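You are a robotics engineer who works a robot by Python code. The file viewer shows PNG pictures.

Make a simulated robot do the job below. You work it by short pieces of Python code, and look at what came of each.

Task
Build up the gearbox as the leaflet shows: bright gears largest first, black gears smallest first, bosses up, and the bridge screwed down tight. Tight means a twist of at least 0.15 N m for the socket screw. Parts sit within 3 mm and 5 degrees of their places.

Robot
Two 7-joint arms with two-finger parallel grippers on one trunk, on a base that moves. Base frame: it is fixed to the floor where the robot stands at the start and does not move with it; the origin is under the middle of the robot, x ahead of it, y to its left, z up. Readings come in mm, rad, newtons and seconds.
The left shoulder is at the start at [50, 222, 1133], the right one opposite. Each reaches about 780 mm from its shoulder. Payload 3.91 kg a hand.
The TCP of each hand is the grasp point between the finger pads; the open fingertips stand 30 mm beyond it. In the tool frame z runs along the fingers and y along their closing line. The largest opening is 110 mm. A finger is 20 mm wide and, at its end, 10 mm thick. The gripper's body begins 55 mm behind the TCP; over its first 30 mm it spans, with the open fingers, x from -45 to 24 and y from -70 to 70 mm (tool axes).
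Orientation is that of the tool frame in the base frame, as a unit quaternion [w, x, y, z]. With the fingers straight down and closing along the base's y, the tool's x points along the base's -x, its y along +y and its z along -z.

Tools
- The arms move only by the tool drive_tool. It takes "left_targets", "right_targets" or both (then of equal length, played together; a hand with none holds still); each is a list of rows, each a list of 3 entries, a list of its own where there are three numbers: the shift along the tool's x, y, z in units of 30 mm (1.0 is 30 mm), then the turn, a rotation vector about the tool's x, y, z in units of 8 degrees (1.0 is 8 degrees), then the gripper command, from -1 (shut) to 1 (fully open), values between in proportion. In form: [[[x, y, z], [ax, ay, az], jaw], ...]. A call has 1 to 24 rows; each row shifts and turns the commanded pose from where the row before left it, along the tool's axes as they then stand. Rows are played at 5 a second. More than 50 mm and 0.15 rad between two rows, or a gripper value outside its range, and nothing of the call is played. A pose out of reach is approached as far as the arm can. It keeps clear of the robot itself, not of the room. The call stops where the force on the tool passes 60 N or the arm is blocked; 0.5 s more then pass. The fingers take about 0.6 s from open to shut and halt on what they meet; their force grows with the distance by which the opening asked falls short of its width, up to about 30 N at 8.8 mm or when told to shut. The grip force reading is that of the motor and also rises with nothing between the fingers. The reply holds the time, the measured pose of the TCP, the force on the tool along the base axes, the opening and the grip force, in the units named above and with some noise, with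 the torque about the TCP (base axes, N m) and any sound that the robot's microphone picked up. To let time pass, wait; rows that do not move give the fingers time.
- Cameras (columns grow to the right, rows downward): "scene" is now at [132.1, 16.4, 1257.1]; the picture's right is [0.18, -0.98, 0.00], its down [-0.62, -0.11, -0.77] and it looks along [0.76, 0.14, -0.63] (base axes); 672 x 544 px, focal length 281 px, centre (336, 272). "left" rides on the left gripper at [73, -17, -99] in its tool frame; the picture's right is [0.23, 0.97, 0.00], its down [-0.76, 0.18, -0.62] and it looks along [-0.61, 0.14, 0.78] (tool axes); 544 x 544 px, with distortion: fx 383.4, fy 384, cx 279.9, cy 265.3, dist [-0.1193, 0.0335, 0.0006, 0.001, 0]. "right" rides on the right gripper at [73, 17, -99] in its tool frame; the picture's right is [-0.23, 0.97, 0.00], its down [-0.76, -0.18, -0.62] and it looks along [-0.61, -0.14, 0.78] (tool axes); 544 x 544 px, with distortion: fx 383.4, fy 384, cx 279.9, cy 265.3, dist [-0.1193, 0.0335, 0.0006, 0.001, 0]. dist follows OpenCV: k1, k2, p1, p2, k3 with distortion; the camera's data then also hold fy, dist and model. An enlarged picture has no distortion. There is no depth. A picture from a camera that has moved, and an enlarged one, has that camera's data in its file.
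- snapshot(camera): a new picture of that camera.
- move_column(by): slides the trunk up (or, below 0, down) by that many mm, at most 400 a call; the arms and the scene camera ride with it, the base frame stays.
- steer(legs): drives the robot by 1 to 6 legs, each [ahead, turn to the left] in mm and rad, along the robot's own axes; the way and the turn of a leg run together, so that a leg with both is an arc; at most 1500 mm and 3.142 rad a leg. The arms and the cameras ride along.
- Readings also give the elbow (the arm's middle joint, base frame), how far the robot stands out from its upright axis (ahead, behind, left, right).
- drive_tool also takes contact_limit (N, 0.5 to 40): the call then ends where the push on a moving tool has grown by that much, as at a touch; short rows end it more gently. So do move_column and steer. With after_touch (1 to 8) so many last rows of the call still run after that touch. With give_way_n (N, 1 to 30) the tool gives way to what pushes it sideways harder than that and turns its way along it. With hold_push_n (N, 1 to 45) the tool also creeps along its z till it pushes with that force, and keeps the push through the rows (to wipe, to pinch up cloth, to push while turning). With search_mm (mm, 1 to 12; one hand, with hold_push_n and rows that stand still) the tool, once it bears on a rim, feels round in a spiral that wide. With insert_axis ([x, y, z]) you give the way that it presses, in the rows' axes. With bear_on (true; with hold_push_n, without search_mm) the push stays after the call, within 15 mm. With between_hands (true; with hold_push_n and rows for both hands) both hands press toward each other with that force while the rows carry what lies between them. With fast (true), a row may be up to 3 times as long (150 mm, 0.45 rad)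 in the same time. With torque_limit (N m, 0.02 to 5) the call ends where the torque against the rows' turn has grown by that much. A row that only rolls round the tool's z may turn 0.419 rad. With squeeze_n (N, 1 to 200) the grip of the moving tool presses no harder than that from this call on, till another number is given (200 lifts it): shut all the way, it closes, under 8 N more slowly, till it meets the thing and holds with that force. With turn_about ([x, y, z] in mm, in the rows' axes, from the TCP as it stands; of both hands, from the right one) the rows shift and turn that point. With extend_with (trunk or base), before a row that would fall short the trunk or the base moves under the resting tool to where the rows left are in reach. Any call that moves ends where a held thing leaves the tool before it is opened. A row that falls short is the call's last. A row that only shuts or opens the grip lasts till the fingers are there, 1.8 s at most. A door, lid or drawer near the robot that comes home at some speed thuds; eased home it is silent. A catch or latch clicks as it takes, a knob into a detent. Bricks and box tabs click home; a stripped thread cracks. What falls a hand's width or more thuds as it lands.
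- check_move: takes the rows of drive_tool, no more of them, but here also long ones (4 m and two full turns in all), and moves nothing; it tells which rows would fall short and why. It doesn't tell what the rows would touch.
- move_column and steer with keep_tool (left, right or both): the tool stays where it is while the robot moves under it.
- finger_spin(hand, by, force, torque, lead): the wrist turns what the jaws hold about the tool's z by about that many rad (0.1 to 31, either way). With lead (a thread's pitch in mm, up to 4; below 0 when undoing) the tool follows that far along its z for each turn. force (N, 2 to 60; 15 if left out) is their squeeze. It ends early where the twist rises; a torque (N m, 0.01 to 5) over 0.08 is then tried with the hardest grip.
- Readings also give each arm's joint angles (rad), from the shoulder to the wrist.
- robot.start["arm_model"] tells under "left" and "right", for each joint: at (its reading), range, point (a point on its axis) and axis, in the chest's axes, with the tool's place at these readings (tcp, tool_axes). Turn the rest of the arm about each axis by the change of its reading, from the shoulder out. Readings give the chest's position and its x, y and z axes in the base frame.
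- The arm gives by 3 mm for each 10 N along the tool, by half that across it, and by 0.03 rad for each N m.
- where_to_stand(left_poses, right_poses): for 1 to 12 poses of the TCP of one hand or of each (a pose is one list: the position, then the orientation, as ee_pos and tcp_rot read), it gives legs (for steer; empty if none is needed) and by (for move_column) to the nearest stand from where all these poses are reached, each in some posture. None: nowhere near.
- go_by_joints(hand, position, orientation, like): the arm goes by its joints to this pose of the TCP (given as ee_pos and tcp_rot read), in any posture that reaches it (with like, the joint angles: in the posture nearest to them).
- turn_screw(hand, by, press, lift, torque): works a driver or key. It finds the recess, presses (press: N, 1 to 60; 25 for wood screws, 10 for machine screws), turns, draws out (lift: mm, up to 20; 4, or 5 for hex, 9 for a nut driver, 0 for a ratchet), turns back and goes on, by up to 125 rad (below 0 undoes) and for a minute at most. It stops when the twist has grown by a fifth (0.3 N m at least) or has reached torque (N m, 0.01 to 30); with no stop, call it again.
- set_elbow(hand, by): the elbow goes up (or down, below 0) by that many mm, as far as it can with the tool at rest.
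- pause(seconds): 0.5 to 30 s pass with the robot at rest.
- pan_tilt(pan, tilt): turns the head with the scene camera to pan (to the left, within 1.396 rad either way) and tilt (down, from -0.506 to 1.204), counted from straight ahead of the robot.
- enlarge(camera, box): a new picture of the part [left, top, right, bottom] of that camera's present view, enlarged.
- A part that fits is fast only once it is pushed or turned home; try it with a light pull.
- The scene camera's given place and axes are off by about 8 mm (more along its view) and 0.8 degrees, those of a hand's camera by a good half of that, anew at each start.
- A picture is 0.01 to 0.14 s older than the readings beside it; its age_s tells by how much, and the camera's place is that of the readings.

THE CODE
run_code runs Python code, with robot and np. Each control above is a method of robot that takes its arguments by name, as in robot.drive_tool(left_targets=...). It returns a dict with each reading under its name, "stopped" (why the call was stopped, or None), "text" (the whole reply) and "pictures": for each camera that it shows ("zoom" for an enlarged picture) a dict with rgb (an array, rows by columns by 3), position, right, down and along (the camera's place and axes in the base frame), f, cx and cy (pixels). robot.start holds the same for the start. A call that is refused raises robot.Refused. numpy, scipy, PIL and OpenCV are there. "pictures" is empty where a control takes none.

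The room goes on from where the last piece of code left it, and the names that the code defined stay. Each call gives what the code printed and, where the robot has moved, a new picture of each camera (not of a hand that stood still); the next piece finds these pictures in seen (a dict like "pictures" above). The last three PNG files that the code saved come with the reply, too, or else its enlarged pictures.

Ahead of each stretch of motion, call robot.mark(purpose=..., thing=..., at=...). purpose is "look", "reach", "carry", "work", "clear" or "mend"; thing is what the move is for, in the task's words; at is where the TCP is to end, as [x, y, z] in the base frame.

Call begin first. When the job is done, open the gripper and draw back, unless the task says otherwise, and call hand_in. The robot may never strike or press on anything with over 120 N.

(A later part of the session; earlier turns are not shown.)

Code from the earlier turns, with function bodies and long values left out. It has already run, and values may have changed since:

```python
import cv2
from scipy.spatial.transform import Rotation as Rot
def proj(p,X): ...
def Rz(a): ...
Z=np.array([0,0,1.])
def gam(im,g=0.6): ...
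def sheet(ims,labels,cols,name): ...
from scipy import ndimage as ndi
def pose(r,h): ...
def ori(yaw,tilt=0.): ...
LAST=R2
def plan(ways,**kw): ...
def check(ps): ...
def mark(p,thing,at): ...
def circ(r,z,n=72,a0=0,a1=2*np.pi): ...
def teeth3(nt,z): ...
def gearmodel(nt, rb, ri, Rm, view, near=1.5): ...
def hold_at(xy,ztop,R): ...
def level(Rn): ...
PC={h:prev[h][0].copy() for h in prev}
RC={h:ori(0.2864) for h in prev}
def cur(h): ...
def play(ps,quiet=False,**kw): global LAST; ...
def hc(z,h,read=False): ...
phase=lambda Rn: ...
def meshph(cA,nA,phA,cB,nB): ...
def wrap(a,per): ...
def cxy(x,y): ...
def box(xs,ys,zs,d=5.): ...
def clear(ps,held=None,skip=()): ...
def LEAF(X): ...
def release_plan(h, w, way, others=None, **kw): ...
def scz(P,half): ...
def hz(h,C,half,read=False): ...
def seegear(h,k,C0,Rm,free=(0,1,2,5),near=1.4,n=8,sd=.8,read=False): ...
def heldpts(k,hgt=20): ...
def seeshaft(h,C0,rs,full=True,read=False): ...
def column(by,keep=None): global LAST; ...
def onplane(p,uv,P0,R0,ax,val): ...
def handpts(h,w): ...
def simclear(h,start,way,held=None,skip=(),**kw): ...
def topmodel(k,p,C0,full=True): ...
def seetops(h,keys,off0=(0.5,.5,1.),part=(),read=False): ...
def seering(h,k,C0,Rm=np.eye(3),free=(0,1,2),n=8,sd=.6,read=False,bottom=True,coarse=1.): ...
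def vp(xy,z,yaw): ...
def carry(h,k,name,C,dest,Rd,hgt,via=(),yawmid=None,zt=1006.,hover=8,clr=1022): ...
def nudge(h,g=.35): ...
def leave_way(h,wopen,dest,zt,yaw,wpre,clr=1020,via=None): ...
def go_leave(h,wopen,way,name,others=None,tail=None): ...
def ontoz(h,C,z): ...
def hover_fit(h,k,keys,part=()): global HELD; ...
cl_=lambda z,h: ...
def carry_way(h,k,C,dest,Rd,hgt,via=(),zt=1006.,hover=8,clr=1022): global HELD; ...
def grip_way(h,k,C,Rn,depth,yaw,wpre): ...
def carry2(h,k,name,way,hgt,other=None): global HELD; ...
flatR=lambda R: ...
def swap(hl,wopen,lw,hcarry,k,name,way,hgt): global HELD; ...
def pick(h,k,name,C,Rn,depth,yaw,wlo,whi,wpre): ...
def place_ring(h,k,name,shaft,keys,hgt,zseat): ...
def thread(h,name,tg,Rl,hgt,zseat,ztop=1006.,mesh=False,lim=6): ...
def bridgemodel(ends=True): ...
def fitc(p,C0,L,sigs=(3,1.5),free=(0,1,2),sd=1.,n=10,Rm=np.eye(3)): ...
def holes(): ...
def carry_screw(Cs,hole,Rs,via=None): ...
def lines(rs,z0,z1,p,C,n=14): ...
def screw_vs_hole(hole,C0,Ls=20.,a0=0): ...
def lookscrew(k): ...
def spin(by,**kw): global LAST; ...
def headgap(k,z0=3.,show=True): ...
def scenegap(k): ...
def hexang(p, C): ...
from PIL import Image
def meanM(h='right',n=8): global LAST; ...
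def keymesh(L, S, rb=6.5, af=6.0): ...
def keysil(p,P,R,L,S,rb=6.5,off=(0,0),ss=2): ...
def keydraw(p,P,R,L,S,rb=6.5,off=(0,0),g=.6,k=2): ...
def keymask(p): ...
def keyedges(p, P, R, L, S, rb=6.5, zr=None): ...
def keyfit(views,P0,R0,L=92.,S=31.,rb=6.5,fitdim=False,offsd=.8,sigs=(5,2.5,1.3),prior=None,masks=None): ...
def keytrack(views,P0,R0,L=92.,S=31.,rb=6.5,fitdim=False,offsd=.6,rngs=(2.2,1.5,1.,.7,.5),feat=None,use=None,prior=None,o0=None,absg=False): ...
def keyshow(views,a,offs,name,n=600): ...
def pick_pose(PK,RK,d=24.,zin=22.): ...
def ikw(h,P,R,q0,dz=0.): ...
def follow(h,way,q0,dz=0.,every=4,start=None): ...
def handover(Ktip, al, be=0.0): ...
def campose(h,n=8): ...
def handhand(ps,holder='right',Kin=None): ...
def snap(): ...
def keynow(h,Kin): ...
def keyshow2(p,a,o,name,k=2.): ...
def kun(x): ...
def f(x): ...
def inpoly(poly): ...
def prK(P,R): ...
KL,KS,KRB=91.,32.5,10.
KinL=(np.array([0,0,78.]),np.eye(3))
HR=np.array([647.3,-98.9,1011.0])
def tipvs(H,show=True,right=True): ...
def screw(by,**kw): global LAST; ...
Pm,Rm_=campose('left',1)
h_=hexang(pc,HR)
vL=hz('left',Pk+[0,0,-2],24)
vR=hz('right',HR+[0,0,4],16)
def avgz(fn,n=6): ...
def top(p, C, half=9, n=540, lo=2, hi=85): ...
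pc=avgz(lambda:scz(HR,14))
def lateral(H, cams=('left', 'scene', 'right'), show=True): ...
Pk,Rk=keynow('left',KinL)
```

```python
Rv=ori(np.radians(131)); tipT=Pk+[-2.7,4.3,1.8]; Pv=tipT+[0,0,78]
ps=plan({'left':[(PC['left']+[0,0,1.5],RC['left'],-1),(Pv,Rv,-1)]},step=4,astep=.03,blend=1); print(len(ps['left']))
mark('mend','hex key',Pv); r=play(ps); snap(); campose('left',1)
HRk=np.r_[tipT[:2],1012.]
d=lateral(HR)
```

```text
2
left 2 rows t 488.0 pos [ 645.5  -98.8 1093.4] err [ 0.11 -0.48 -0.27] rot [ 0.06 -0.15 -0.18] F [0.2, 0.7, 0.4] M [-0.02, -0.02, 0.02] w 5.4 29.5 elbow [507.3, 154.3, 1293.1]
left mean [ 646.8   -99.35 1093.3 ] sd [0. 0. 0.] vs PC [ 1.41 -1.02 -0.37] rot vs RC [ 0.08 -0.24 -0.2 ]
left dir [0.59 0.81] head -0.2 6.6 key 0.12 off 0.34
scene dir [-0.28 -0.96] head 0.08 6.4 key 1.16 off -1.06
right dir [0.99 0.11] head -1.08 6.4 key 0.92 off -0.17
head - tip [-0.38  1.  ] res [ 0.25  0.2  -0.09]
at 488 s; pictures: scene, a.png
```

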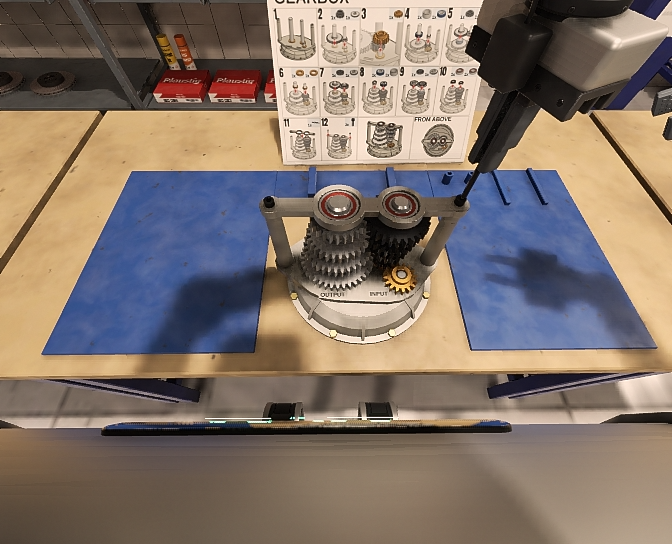

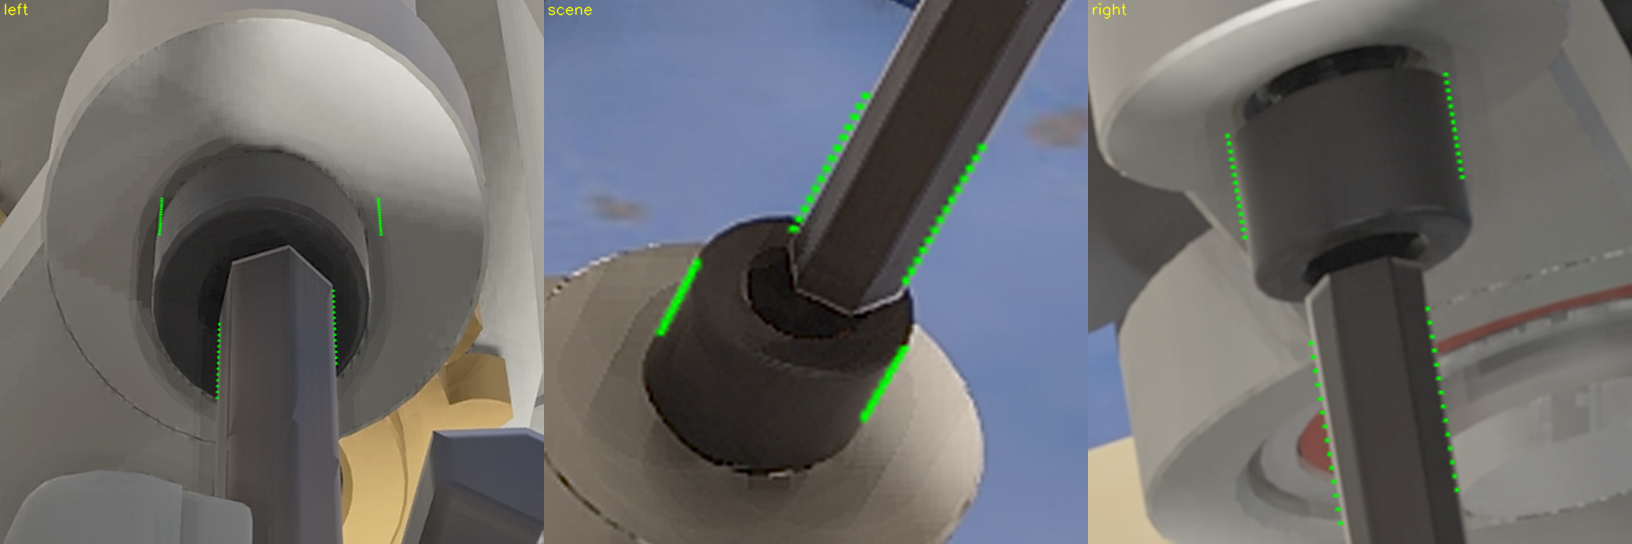

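```python
Pq,Rq,_=cur('left'); d=np.array([-.3,1.25,0]); 
ps={'left':[(Pq+d+[0,0,-z],Rq,-1.) for z in (.8,2,3.2,4.4,5.6,6.8,8,9)]}
mark('work','socket screw',ps['left'][-1][0]); r=play(ps,contact_limit=5); snap(); campose('left',1)
print(r['left_mean force']); d=lateral(HR)
```

```text
left 8 rows t 489.6 pos [ 645.6  -96.4 1091.5] err [0.51 0.67 6.83] rot [-0.2  -0.16 -0.03] F [-1.2, -0.1, 0.2] M [-0.03, -0.01, -0.02] w 5.4 29.5 elbow [508.3, 155.6, 1293.0]
STOPPED stopped in row 6 (left hand): the force on the tool changed by as much as was asked; the commanded pose now lies on the row's line, as far along as the tool got
["stopped in row 6 (left hand): the force on the tool changed by as much as was asked; the commanded pose now lies on the row's line, as far along as the tool got"]
left mean [ 646.18  -97.31 1091.92] sd [0. 0. 0.] vs PC [ 0.58 -0.91  0.42] rot vs RC [-0.25 -0.18 -0.19]
Traceback (most recent call last):
  File "code148", line 4, in <module>
    print(r['left_mean force']); d=lateral(HR)
          ~^^^^^^^^^^^^^^^^^^^
KeyError: 'left_mean force'
at 490 s; pictures: scene
```

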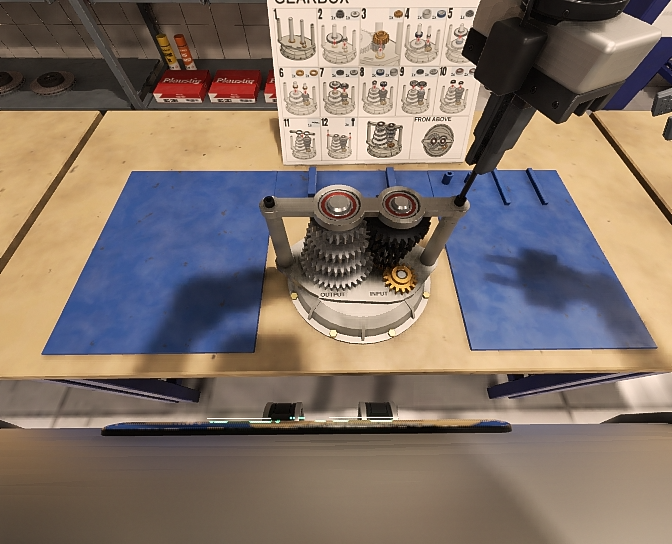

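```python
PC['left']=np.r_[(Pq+[-.3,1.25,0])[:2],1091.7]; RC['left']=Rq
d=lateral(HR)
def three(H,name='/tmp/b.png',half=10,cams=('left','scene','right'),n=600):
    ims=[]
    for c in cams:
        p=avgz((lambda:scz(H,20)) if c=='scene' else (lambda:hz(c,H,half)),4); pm=p['f']/((H-p['position'])@p['along']); cc=proj(p,H)[0]; k=n/(2*half*pm)
        im=cv2.warpAffine(p['f32'],np.array([[k,0,n/2-cc[0]*k],[0,k,n/2-cc[1]*k]]),(n,n),flags=cv2.INTER_CUBIC); a,b=np.percentile(im.mean(2)[n//4:3*n//4,n//4:3*n//4],[1,85]); ims.append((np.clip((im-a)/(b-a)*.6,0,1)**.7*255).astype(np.uint8))
    sheet(ims,list(cams),len(ims),name)
three(HR+[-1,.5,1])
```

```text
left dir [0.58 0.82] head -0.08 6.4 key 0.08 off -0.37
scene dir [-0.28 -0.96] head 0.0 6.4 key 0.52 off 0.62
right dir [0.99 0.11] head -0.92 6.4 key 0.8 off 0.27
head - tip [ 0.36 -0.74] res [-0.02 -0.01  0.01]
at 490 s; pictures: a.png, b.png
```

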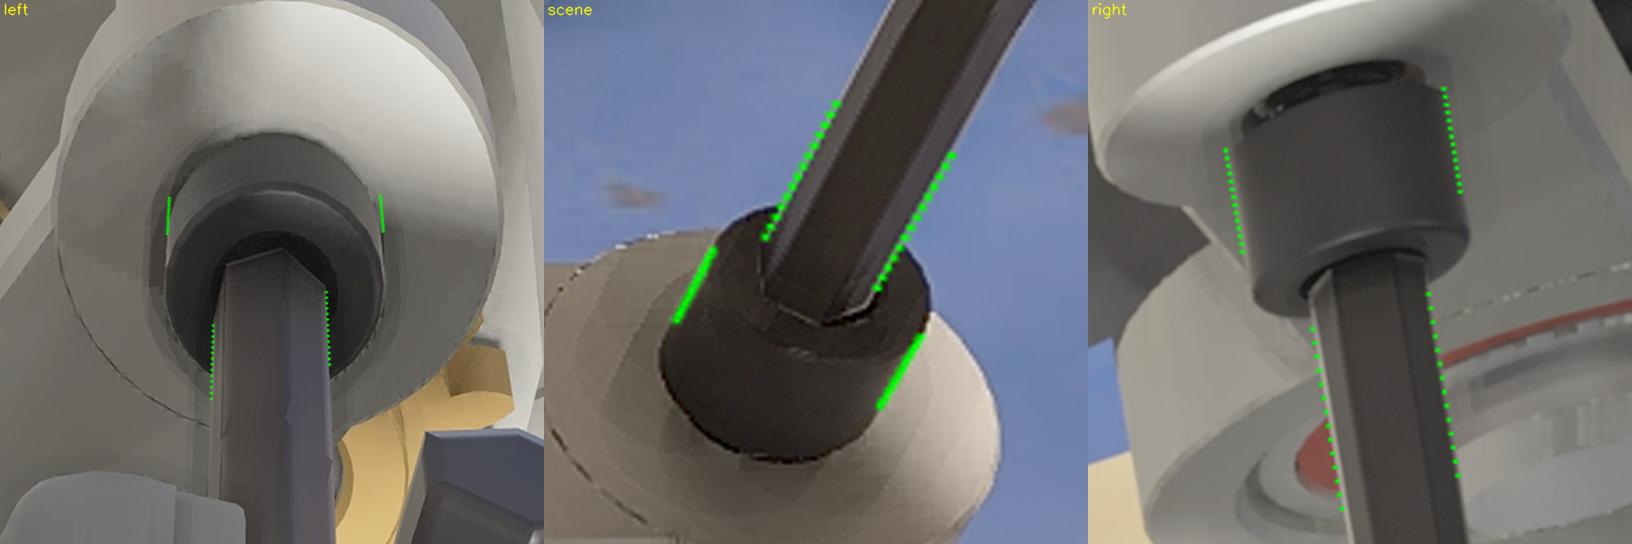

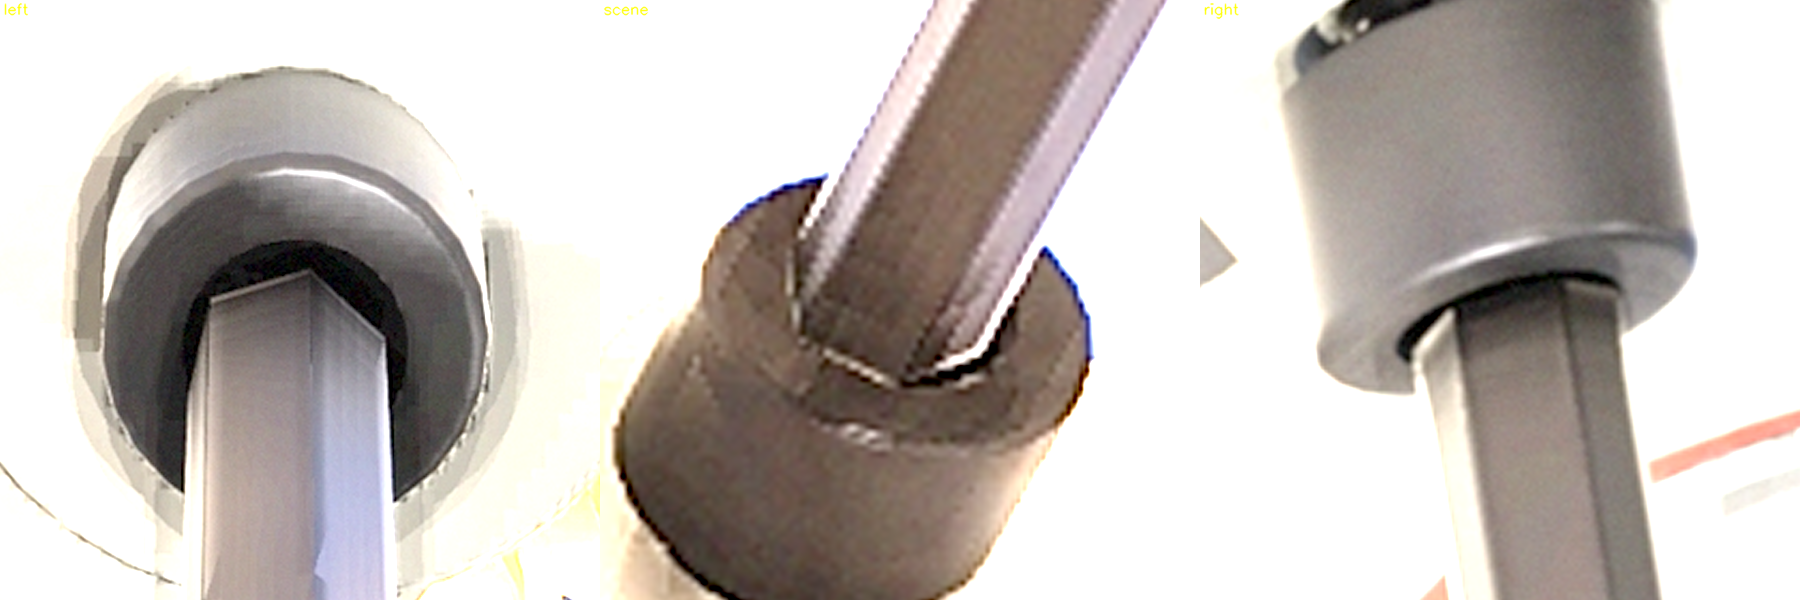

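```python
Pq,Rq,_=cur('left'); r=play({'left':[(Pq+d+[0,0,.1],Rq,-1.)]}); snap(); d=lateral(HR); three(HR+[-1,.5,1])
```

```text
left 1 rows t 490.1 pos [ 645.4  -98.  1092.5] err [-0.05 -0.19  0.7 ] rot [-0.05 -0.1  -0.03] F [0.0, -0.4, -0.2] M [-0.01, -0.01, 0.0] w 5.4 30.0 elbow [503.3, 155.5, 1293.9]
left dir [0.58 0.81] head -0.6 6.4 key 0.12 off -0.53
scene dir [-0.28 -0.96] head 0.08 6.5 key 0.04 off 0.57
right dir [0.99 0.11] head -1.12 6.4 key 0.76 off -0.17
head - tip [-0.1  -0.57] res [ 0.  0. -0.]
at 490 s; pictures: scene, a.png, b.png
```

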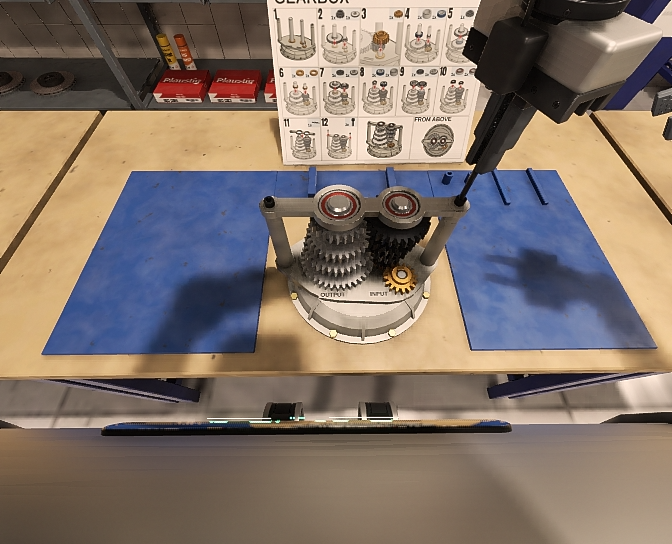

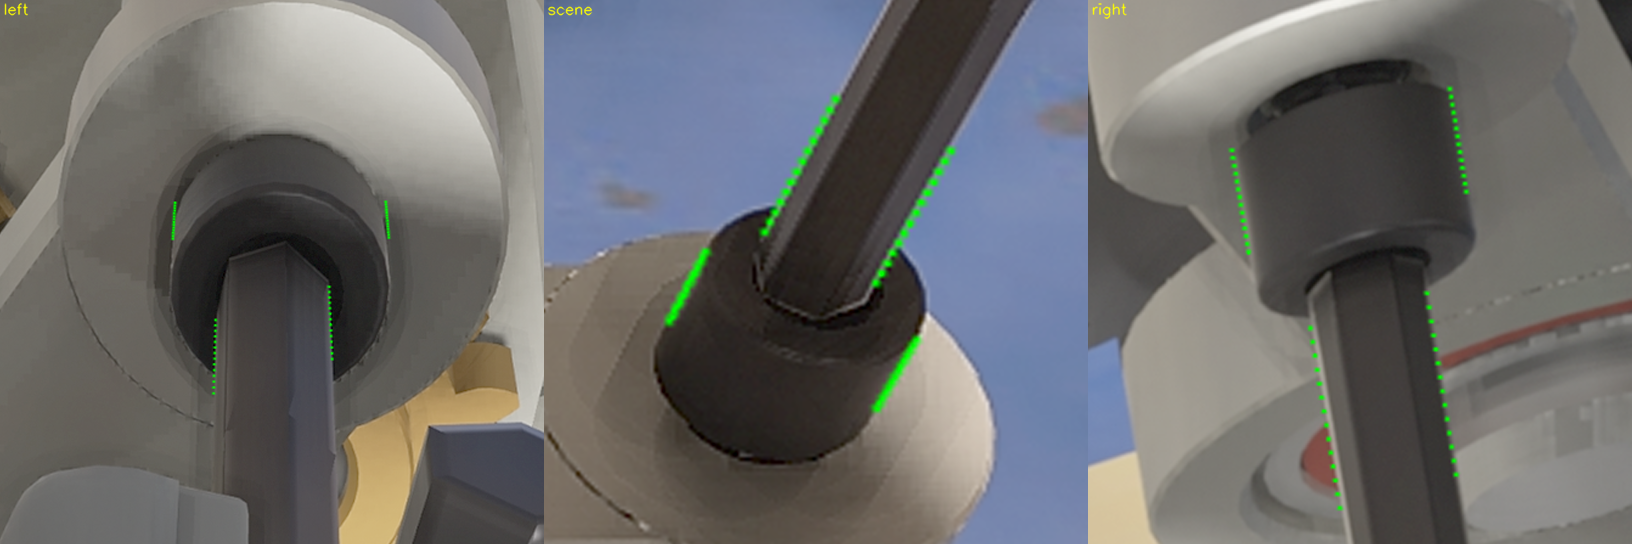

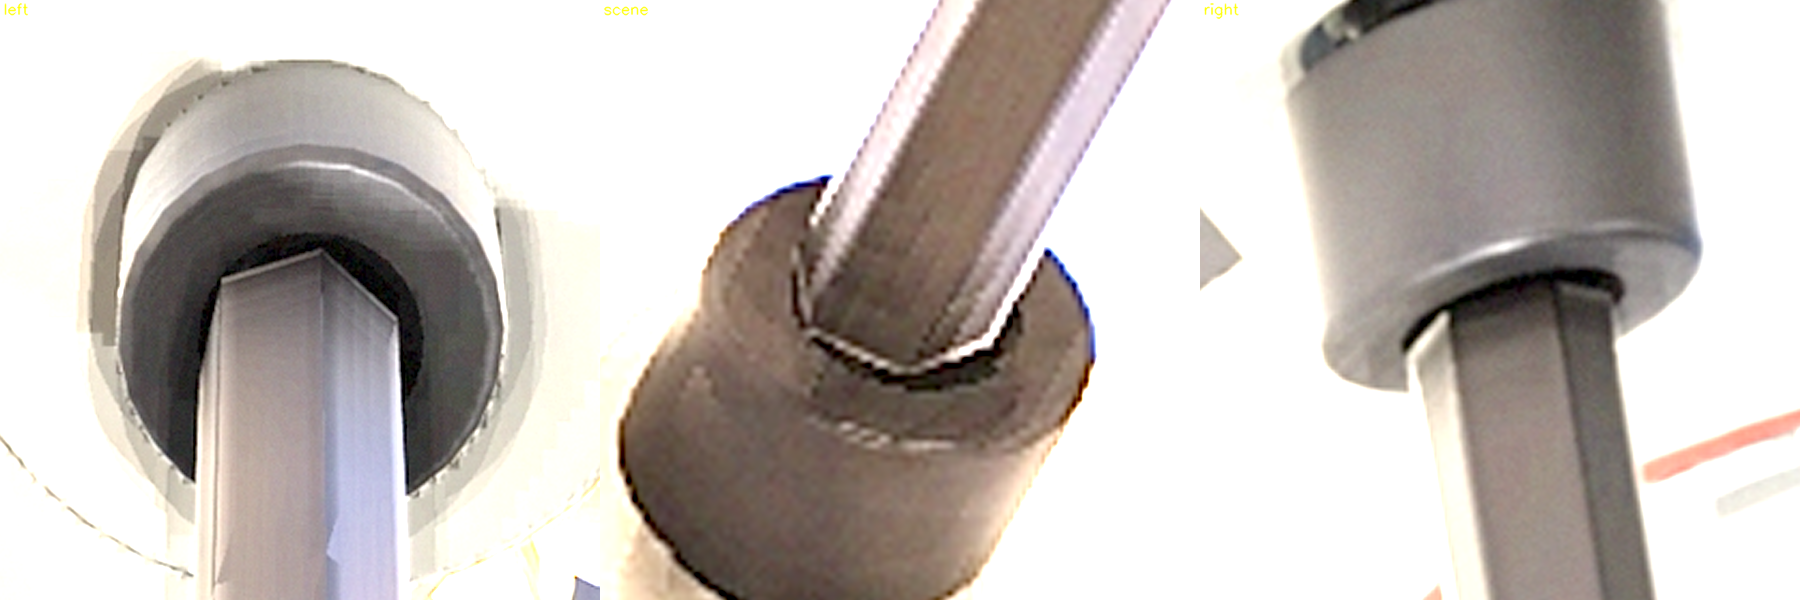

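```python
Pq,Rq,_=cur('left'); PINS=Pq.copy()
r=play({'left':[(Pq,Rq,-1.)]*2},hold_push_n=8,search_mm=1.5); print(r.get('left_mean force')); snap(); campose('left',1); d=lateral(HR); three(HR+[-1,.5,1])
```

```text
left 2 rows t 507.3 pos [ 645.4  -97.2 1086.3] err [-0.05  0.61 -5.5 ] rot [-0.41 -0.07 -0.54] F [0.5, -1.4, 7.9] M [-0.13, -0.02, -0.01] w 5.4 29.7 elbow [507.1, 158.7, 1286.7]
['the left tool went since the first touch: [0.2, 0.4, -0.1]']
[0.35, 0.05, 7.65]
left mean [ 645.91  -96.62 1086.43] sd [0. 0. 0.] vs PC [0.51 0.58 0.13] rot vs RC [-0.36 -0.08 -0.57]
left dir [0.58 0.82] head 0.8 6.5 key 0.16 off 0.35
scene dir [-0.28 -0.96] head -0.08 6.4 key 0.96 off 0.07
right dir [0.99 0.11] head -0.76 6.4 key 0.84 off 0.1
head - tip [0.16 0.06] res [-0.21 -0.17  0.07]
at 507 s; pictures: scene, left, a.png, b.png
```

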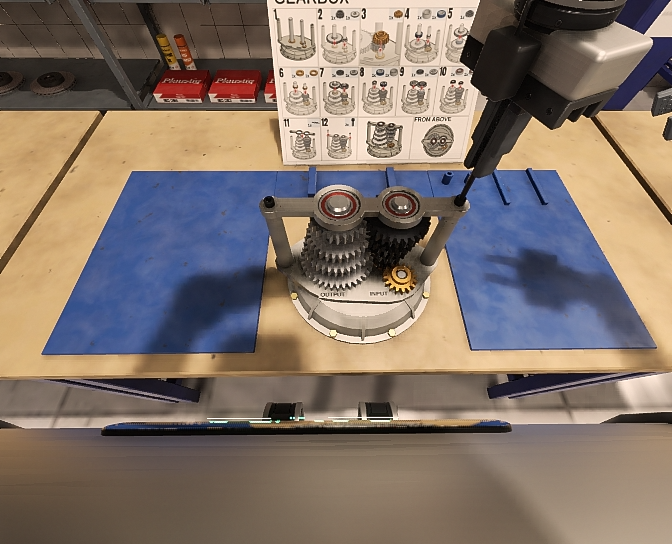

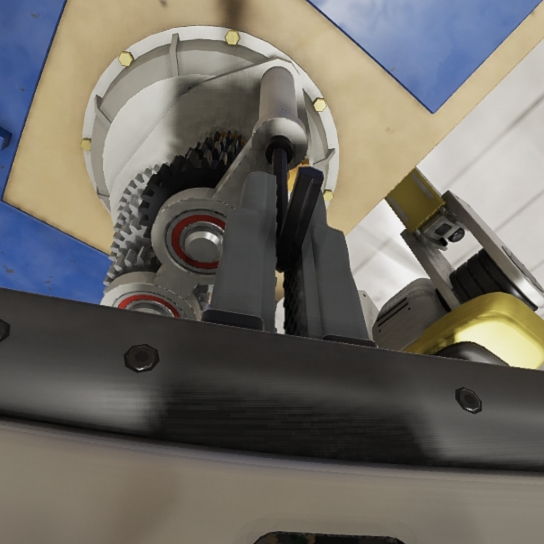

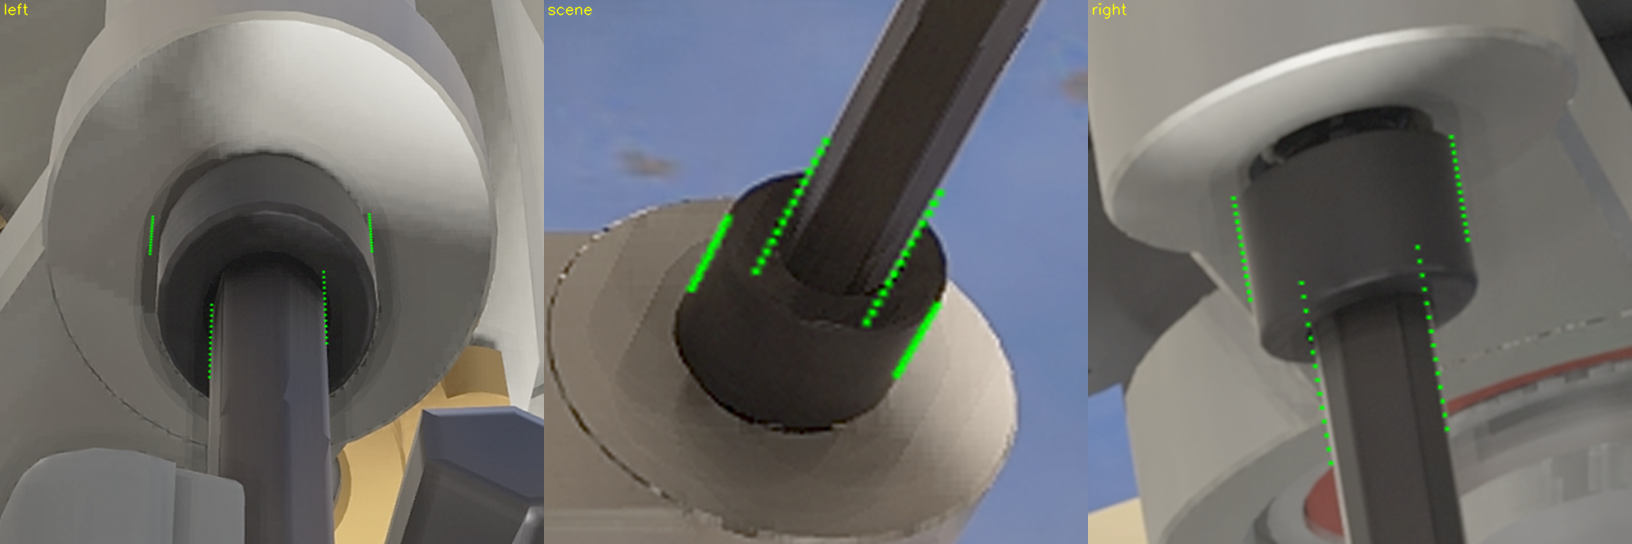

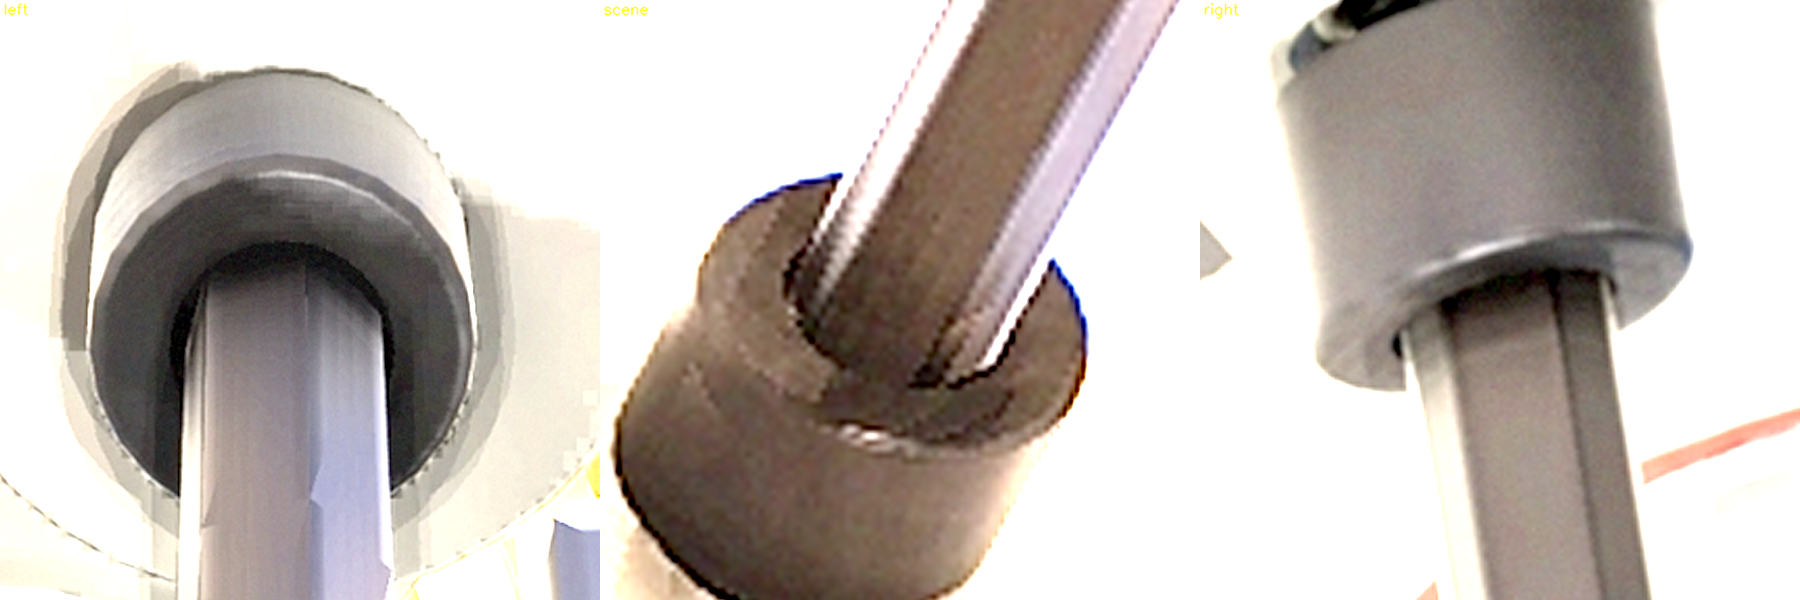

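```python
def roll(h,ang,step=.3,dz=0.,ease=True):
    P,R,j=cur(h); n=max(1,int(np.ceil(abs(ang)/step))+(1 if ease else 0)); v=np.ones(n)
    if ease and n>=3: v[0]=.5; v[-1]=.5
    f=np.cumsum(v)/v.sum(); return [(P+R[:,2]*dz*a,R@Rz(ang*a),j) for a in f]
def yawof(R): return np.degrees(np.arctan2(-R[1,0],-R[0,0]))
PC['left']=np.array([645.6,-97.1,1086.35]); RC['left']=pose(LAST,'left')[1]; print(LAST['left_joint angles'],[l for l in LAST['text'].split('\n') if 'allow' in l])
ps={'left':roll('left',np.radians(180))}; print(len(ps['left']),check(ps))
mark('work','socket screw',PC['left']); r=play(ps,hold_push_n=4,torque_limit=.25); print(yawof(pose(r,'left')[1]),r['left_joint angles'])
snap(); three(HR+[-1,.5,0],half=12)
```

```text
[2.044, -0.288, -1.71, 1.192, -1.044, 1.492, 0.276] ["left joints allow a turn about the tool's z of: [3.316, -1.92]"]
12 every row is in reach
left 12 rows t 510.1 pos [ 644.2  -97.3 1087.5] err [-1.4  -0.2   1.15] rot [ 0.22 -0.35  0.51] F [1.8, -2.3, 1.3] M [-0.16, -0.13, 0.04] w 5.4 30.7 elbow [528.2, 162.7, 1234.0]
-49.03083342555164 [1.827, -0.284, -1.456, 1.199, -1.358, 1.691, -2.772]
at 510 s; pictures: scene, left, b.png
```

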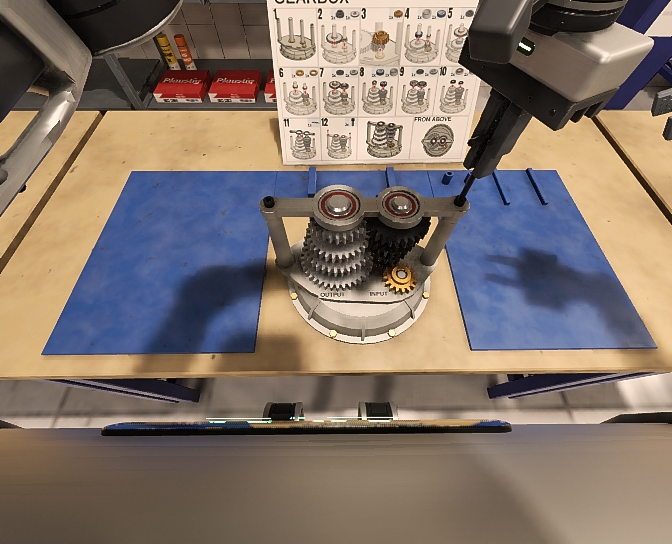

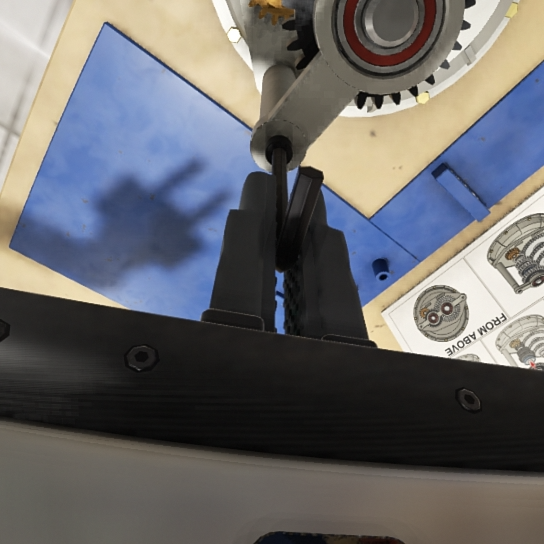

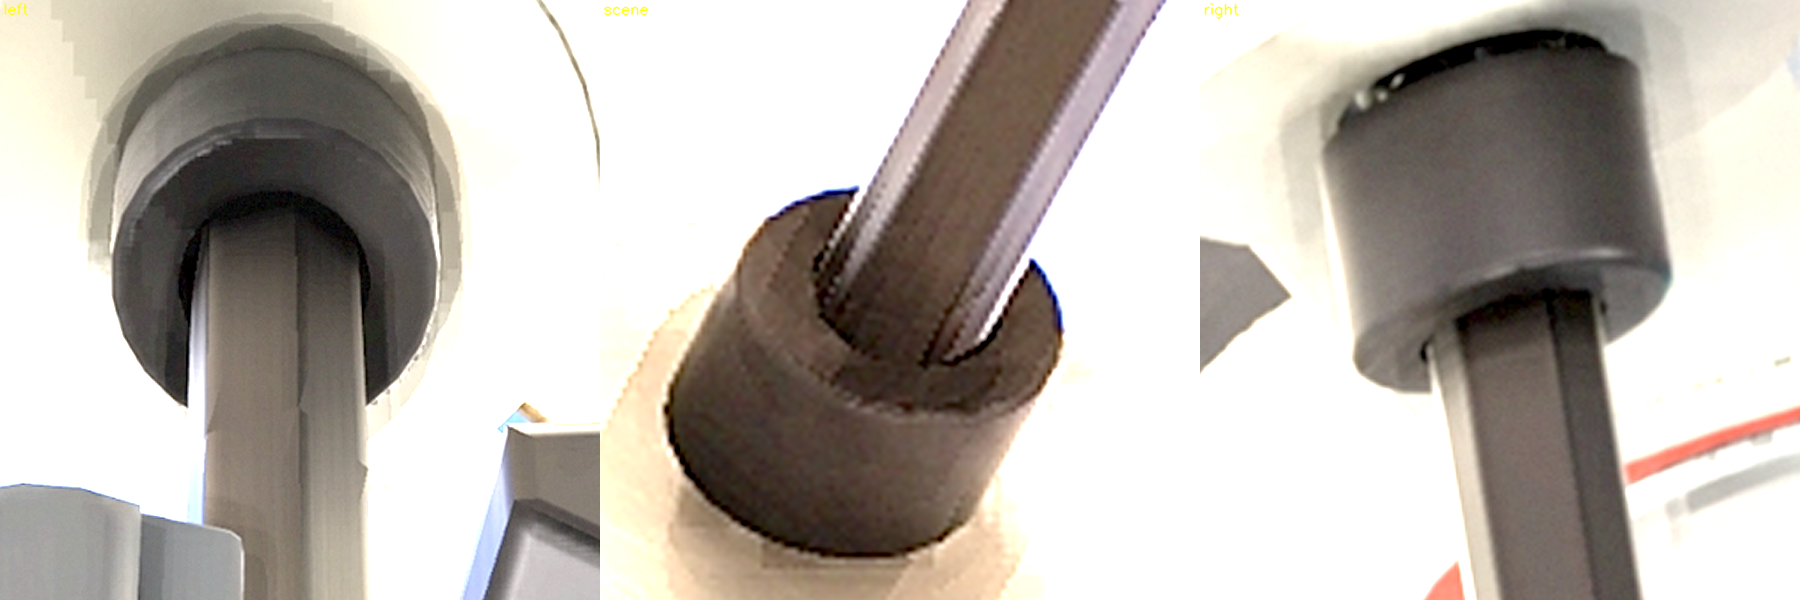

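```python
print([l for l in LAST['text'].split('\n') if 'allow' in l])
im1=scenegap('postR'); im2=scenegap('postL'); Image.fromarray(np.vstack([im1,im2])).save('/tmp/a.png')
P,R,_=cur('left')
for ang in (240,300):
    rows=[(P+[0,0,9],R,-1)]+[(P+[0,0,9],R@Rz(-np.radians(ang)*f),-1) for f in np.linspace(0,1,16)[1:]]; print(ang,check({'left':rows}))
```

```text
["left joints allow a turn about the tool's z of: [0.175, -5.411]"]
postR end off [ 0.02 -0.24  0.  ] head [0.08 0.28 8.63] gap 0.63
postL end off [ 0.16 -0.05  0.  ] head [-0.2   0.29  7.73] gap -0.27
240 every row is in reach
300 every row is in reach
at 510 s; pictures: scene, a.png
```

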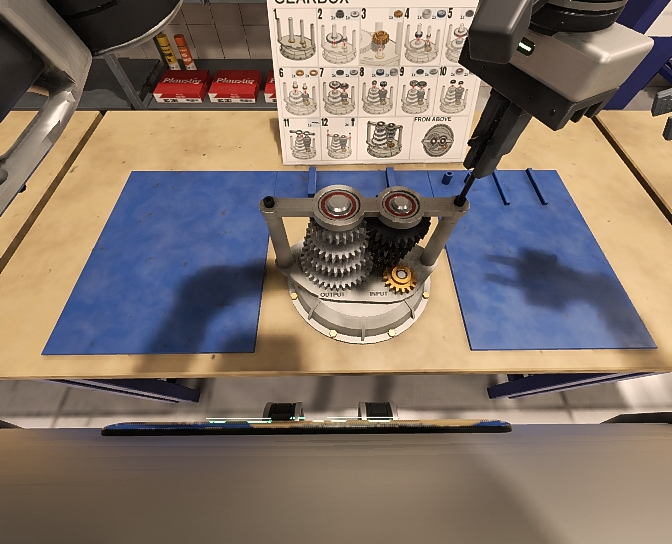

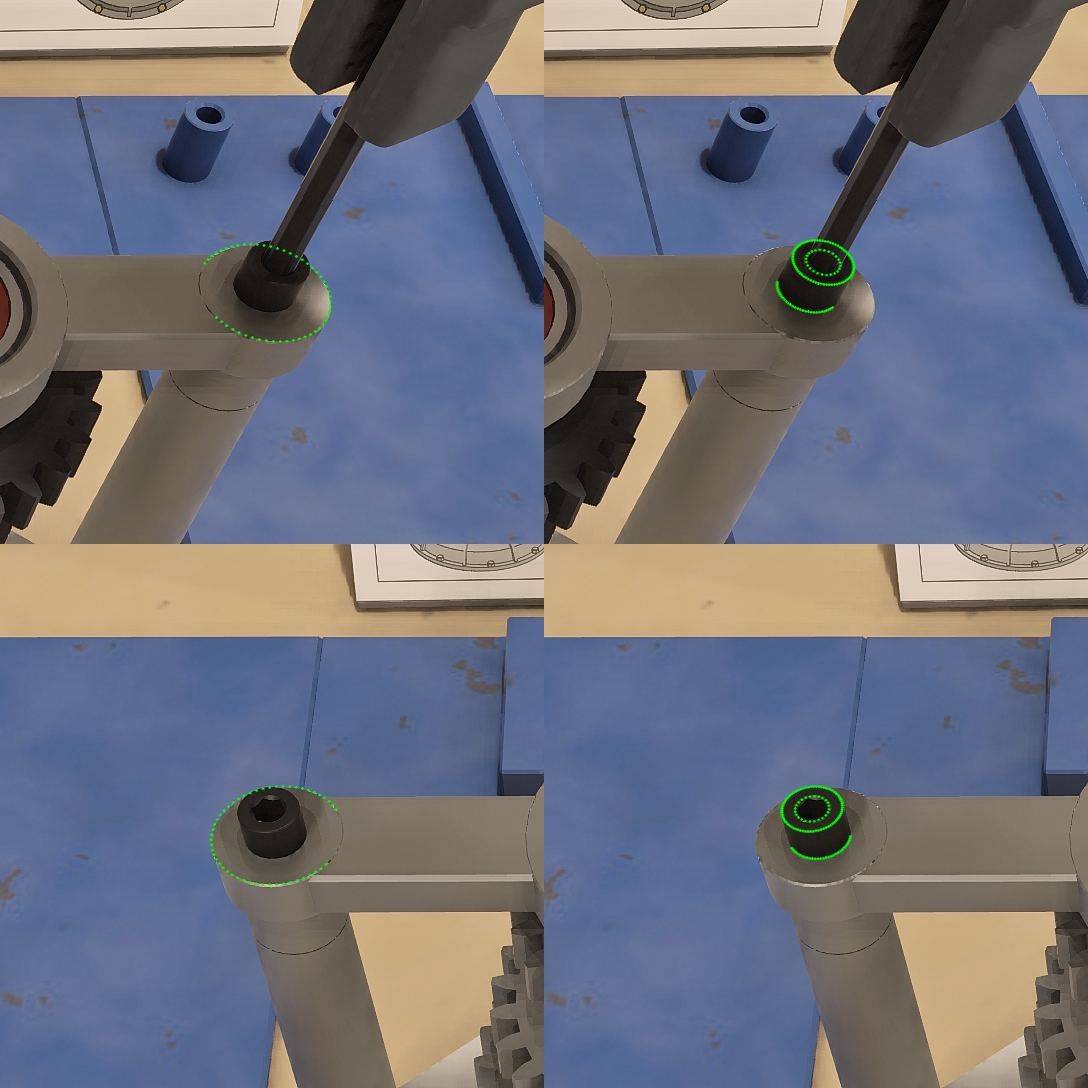

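```python
P,R,_=cur('left'); up=-R[:,2]
rows=[(P+up*4,R,-1.),(P+up*8,R,-1.)]; PC['left']=P+up*8; rows+=roll('left',-np.radians(301.5),step=.39); PC['left']=P
ps={'left':rows}; print(len(rows),check(ps))
mark('work','socket screw',P+up*8); r=play(ps); print(yawof(pose(r,'left')[1]),r['left_joint angles'],np.degrees(pose(r,'left')[1][:2,2]))
snap(); campose('left',1); d=lateral(HR+[0,0,-.6]); three(HR+[-1,.5,1])
```

```text
17 every row is in reach
left 17 rows t 513.8 pos [ 644.1  -96.4 1092.8] err [-0.09  0.84 -2.7 ] rot [0.34 0.16 0.38] F [0.5, -0.2, -0.3] M [0.0, 0.01, -0.01] w 5.4 30.4 elbow [482.9, 140.4, 1327.8]
-107.6586570900312 [2.243, -0.333, -1.929, 1.183, -0.74, 1.361, 2.279] [-0.09 -0.07]
left mean [ 645.01  -95.68 1092.69] sd [0. 0. 0.] vs PC [ 0.82  1.56 -2.81] rot vs RC [0.35 0.23 0.5 ]
left dir [-1.    0.03] head -4.64 6.6 key 0.16 off -7.85
scene dir [-0.28 -0.96] head 0.08 6.4 key -1.04 off 1.34
right dir [0.99 0.11] head -1.32 6.4 key 1.44 off 0.12
head - tip [ 4.22 -3.19] res [3.54 0.55 3.71]
at 514 s; pictures: scene, left, a.png, b.png
```

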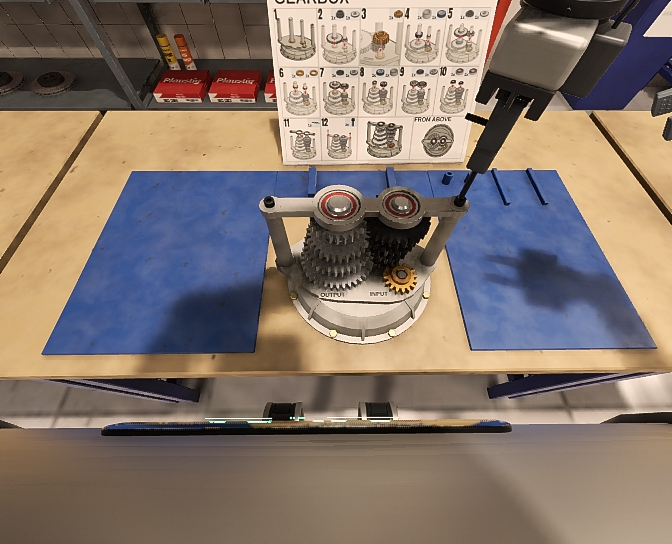

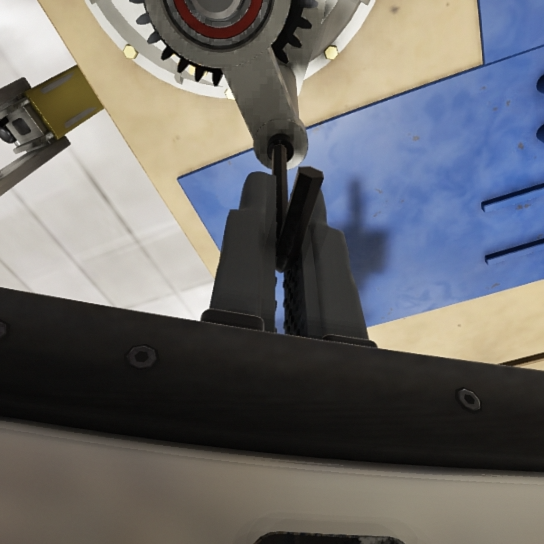

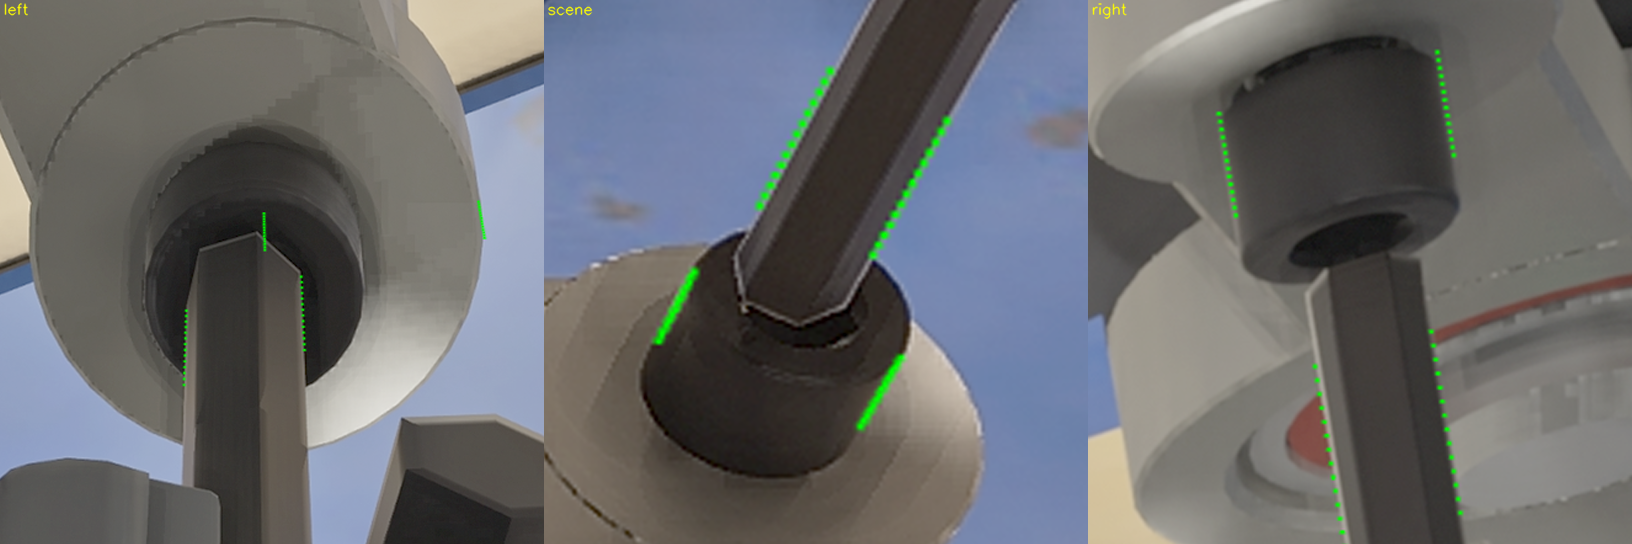

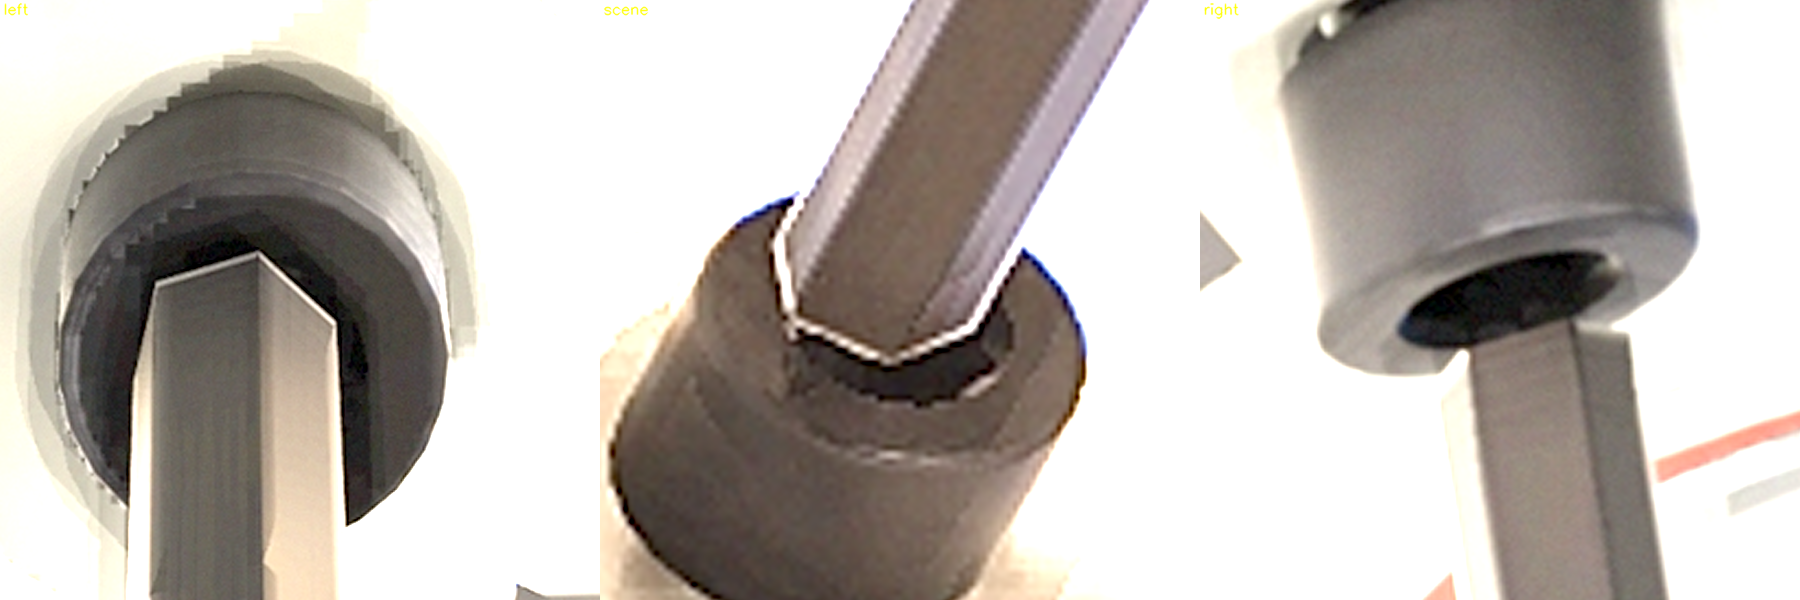

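```python
P,R,_=cur('left'); PC['left']=np.array([644.5,-96.1,1092.75]); P=PC['left'].copy()
r=play({'left':[(P+[.4,-1.6,0],R,-1.)]}); snap(); d=lateral(HR+[0,0,-.6],cams=('scene','right'))
if np.linalg.norm(d)<.75:
    P,R,_=cur('left'); r=play({'left':[(P+d*.6,R,-1.)]*4},hold_push_n=6); print(r.get('left_mean force')); snap(); campose('left',1)
three(HR+[-1,.5,1])
```

```text
left 1 rows t 514.4 pos [ 646.9  -97.7 1092.4] err [ 2.   -0.   -0.35] rot [0.34 0.16 0.38] F [0.0, 0.4, 0.8] M [0.01, 0.0, -0.02] w 5.4 30.0 elbow [485.2, 135.4, 1327.1]
scene dir [-0.28 -0.96] head -0.12 6.4 key -0.2 off 0.06
right dir [0.99 0.11] head -1.36 6.4 key 0.96 off -0.1
head - tip [-0.09 -0.03] res [-0.  0.]
left 4 rows t 515.4 pos [ 646.1  -98.2 1087.2] err [ 1.26 -0.48 -5.55] rot [0.25 0.09 0.38] F [-0.6, -0.2, 7.1] M [0.0, 0.02, -0.01] w 5.4 30.1 elbow [485.7, 135.9, 1326.8]
[-0.28, 0.0, 1.47]
left mean [ 644.99  -96.35 1085.92] sd [0. 0. 0.] vs PC [-1.11  1.85 -1.28] rot vs RC [0.31 0.04 0.46]
at 515 s; pictures: scene, left, a.png, b.png
```

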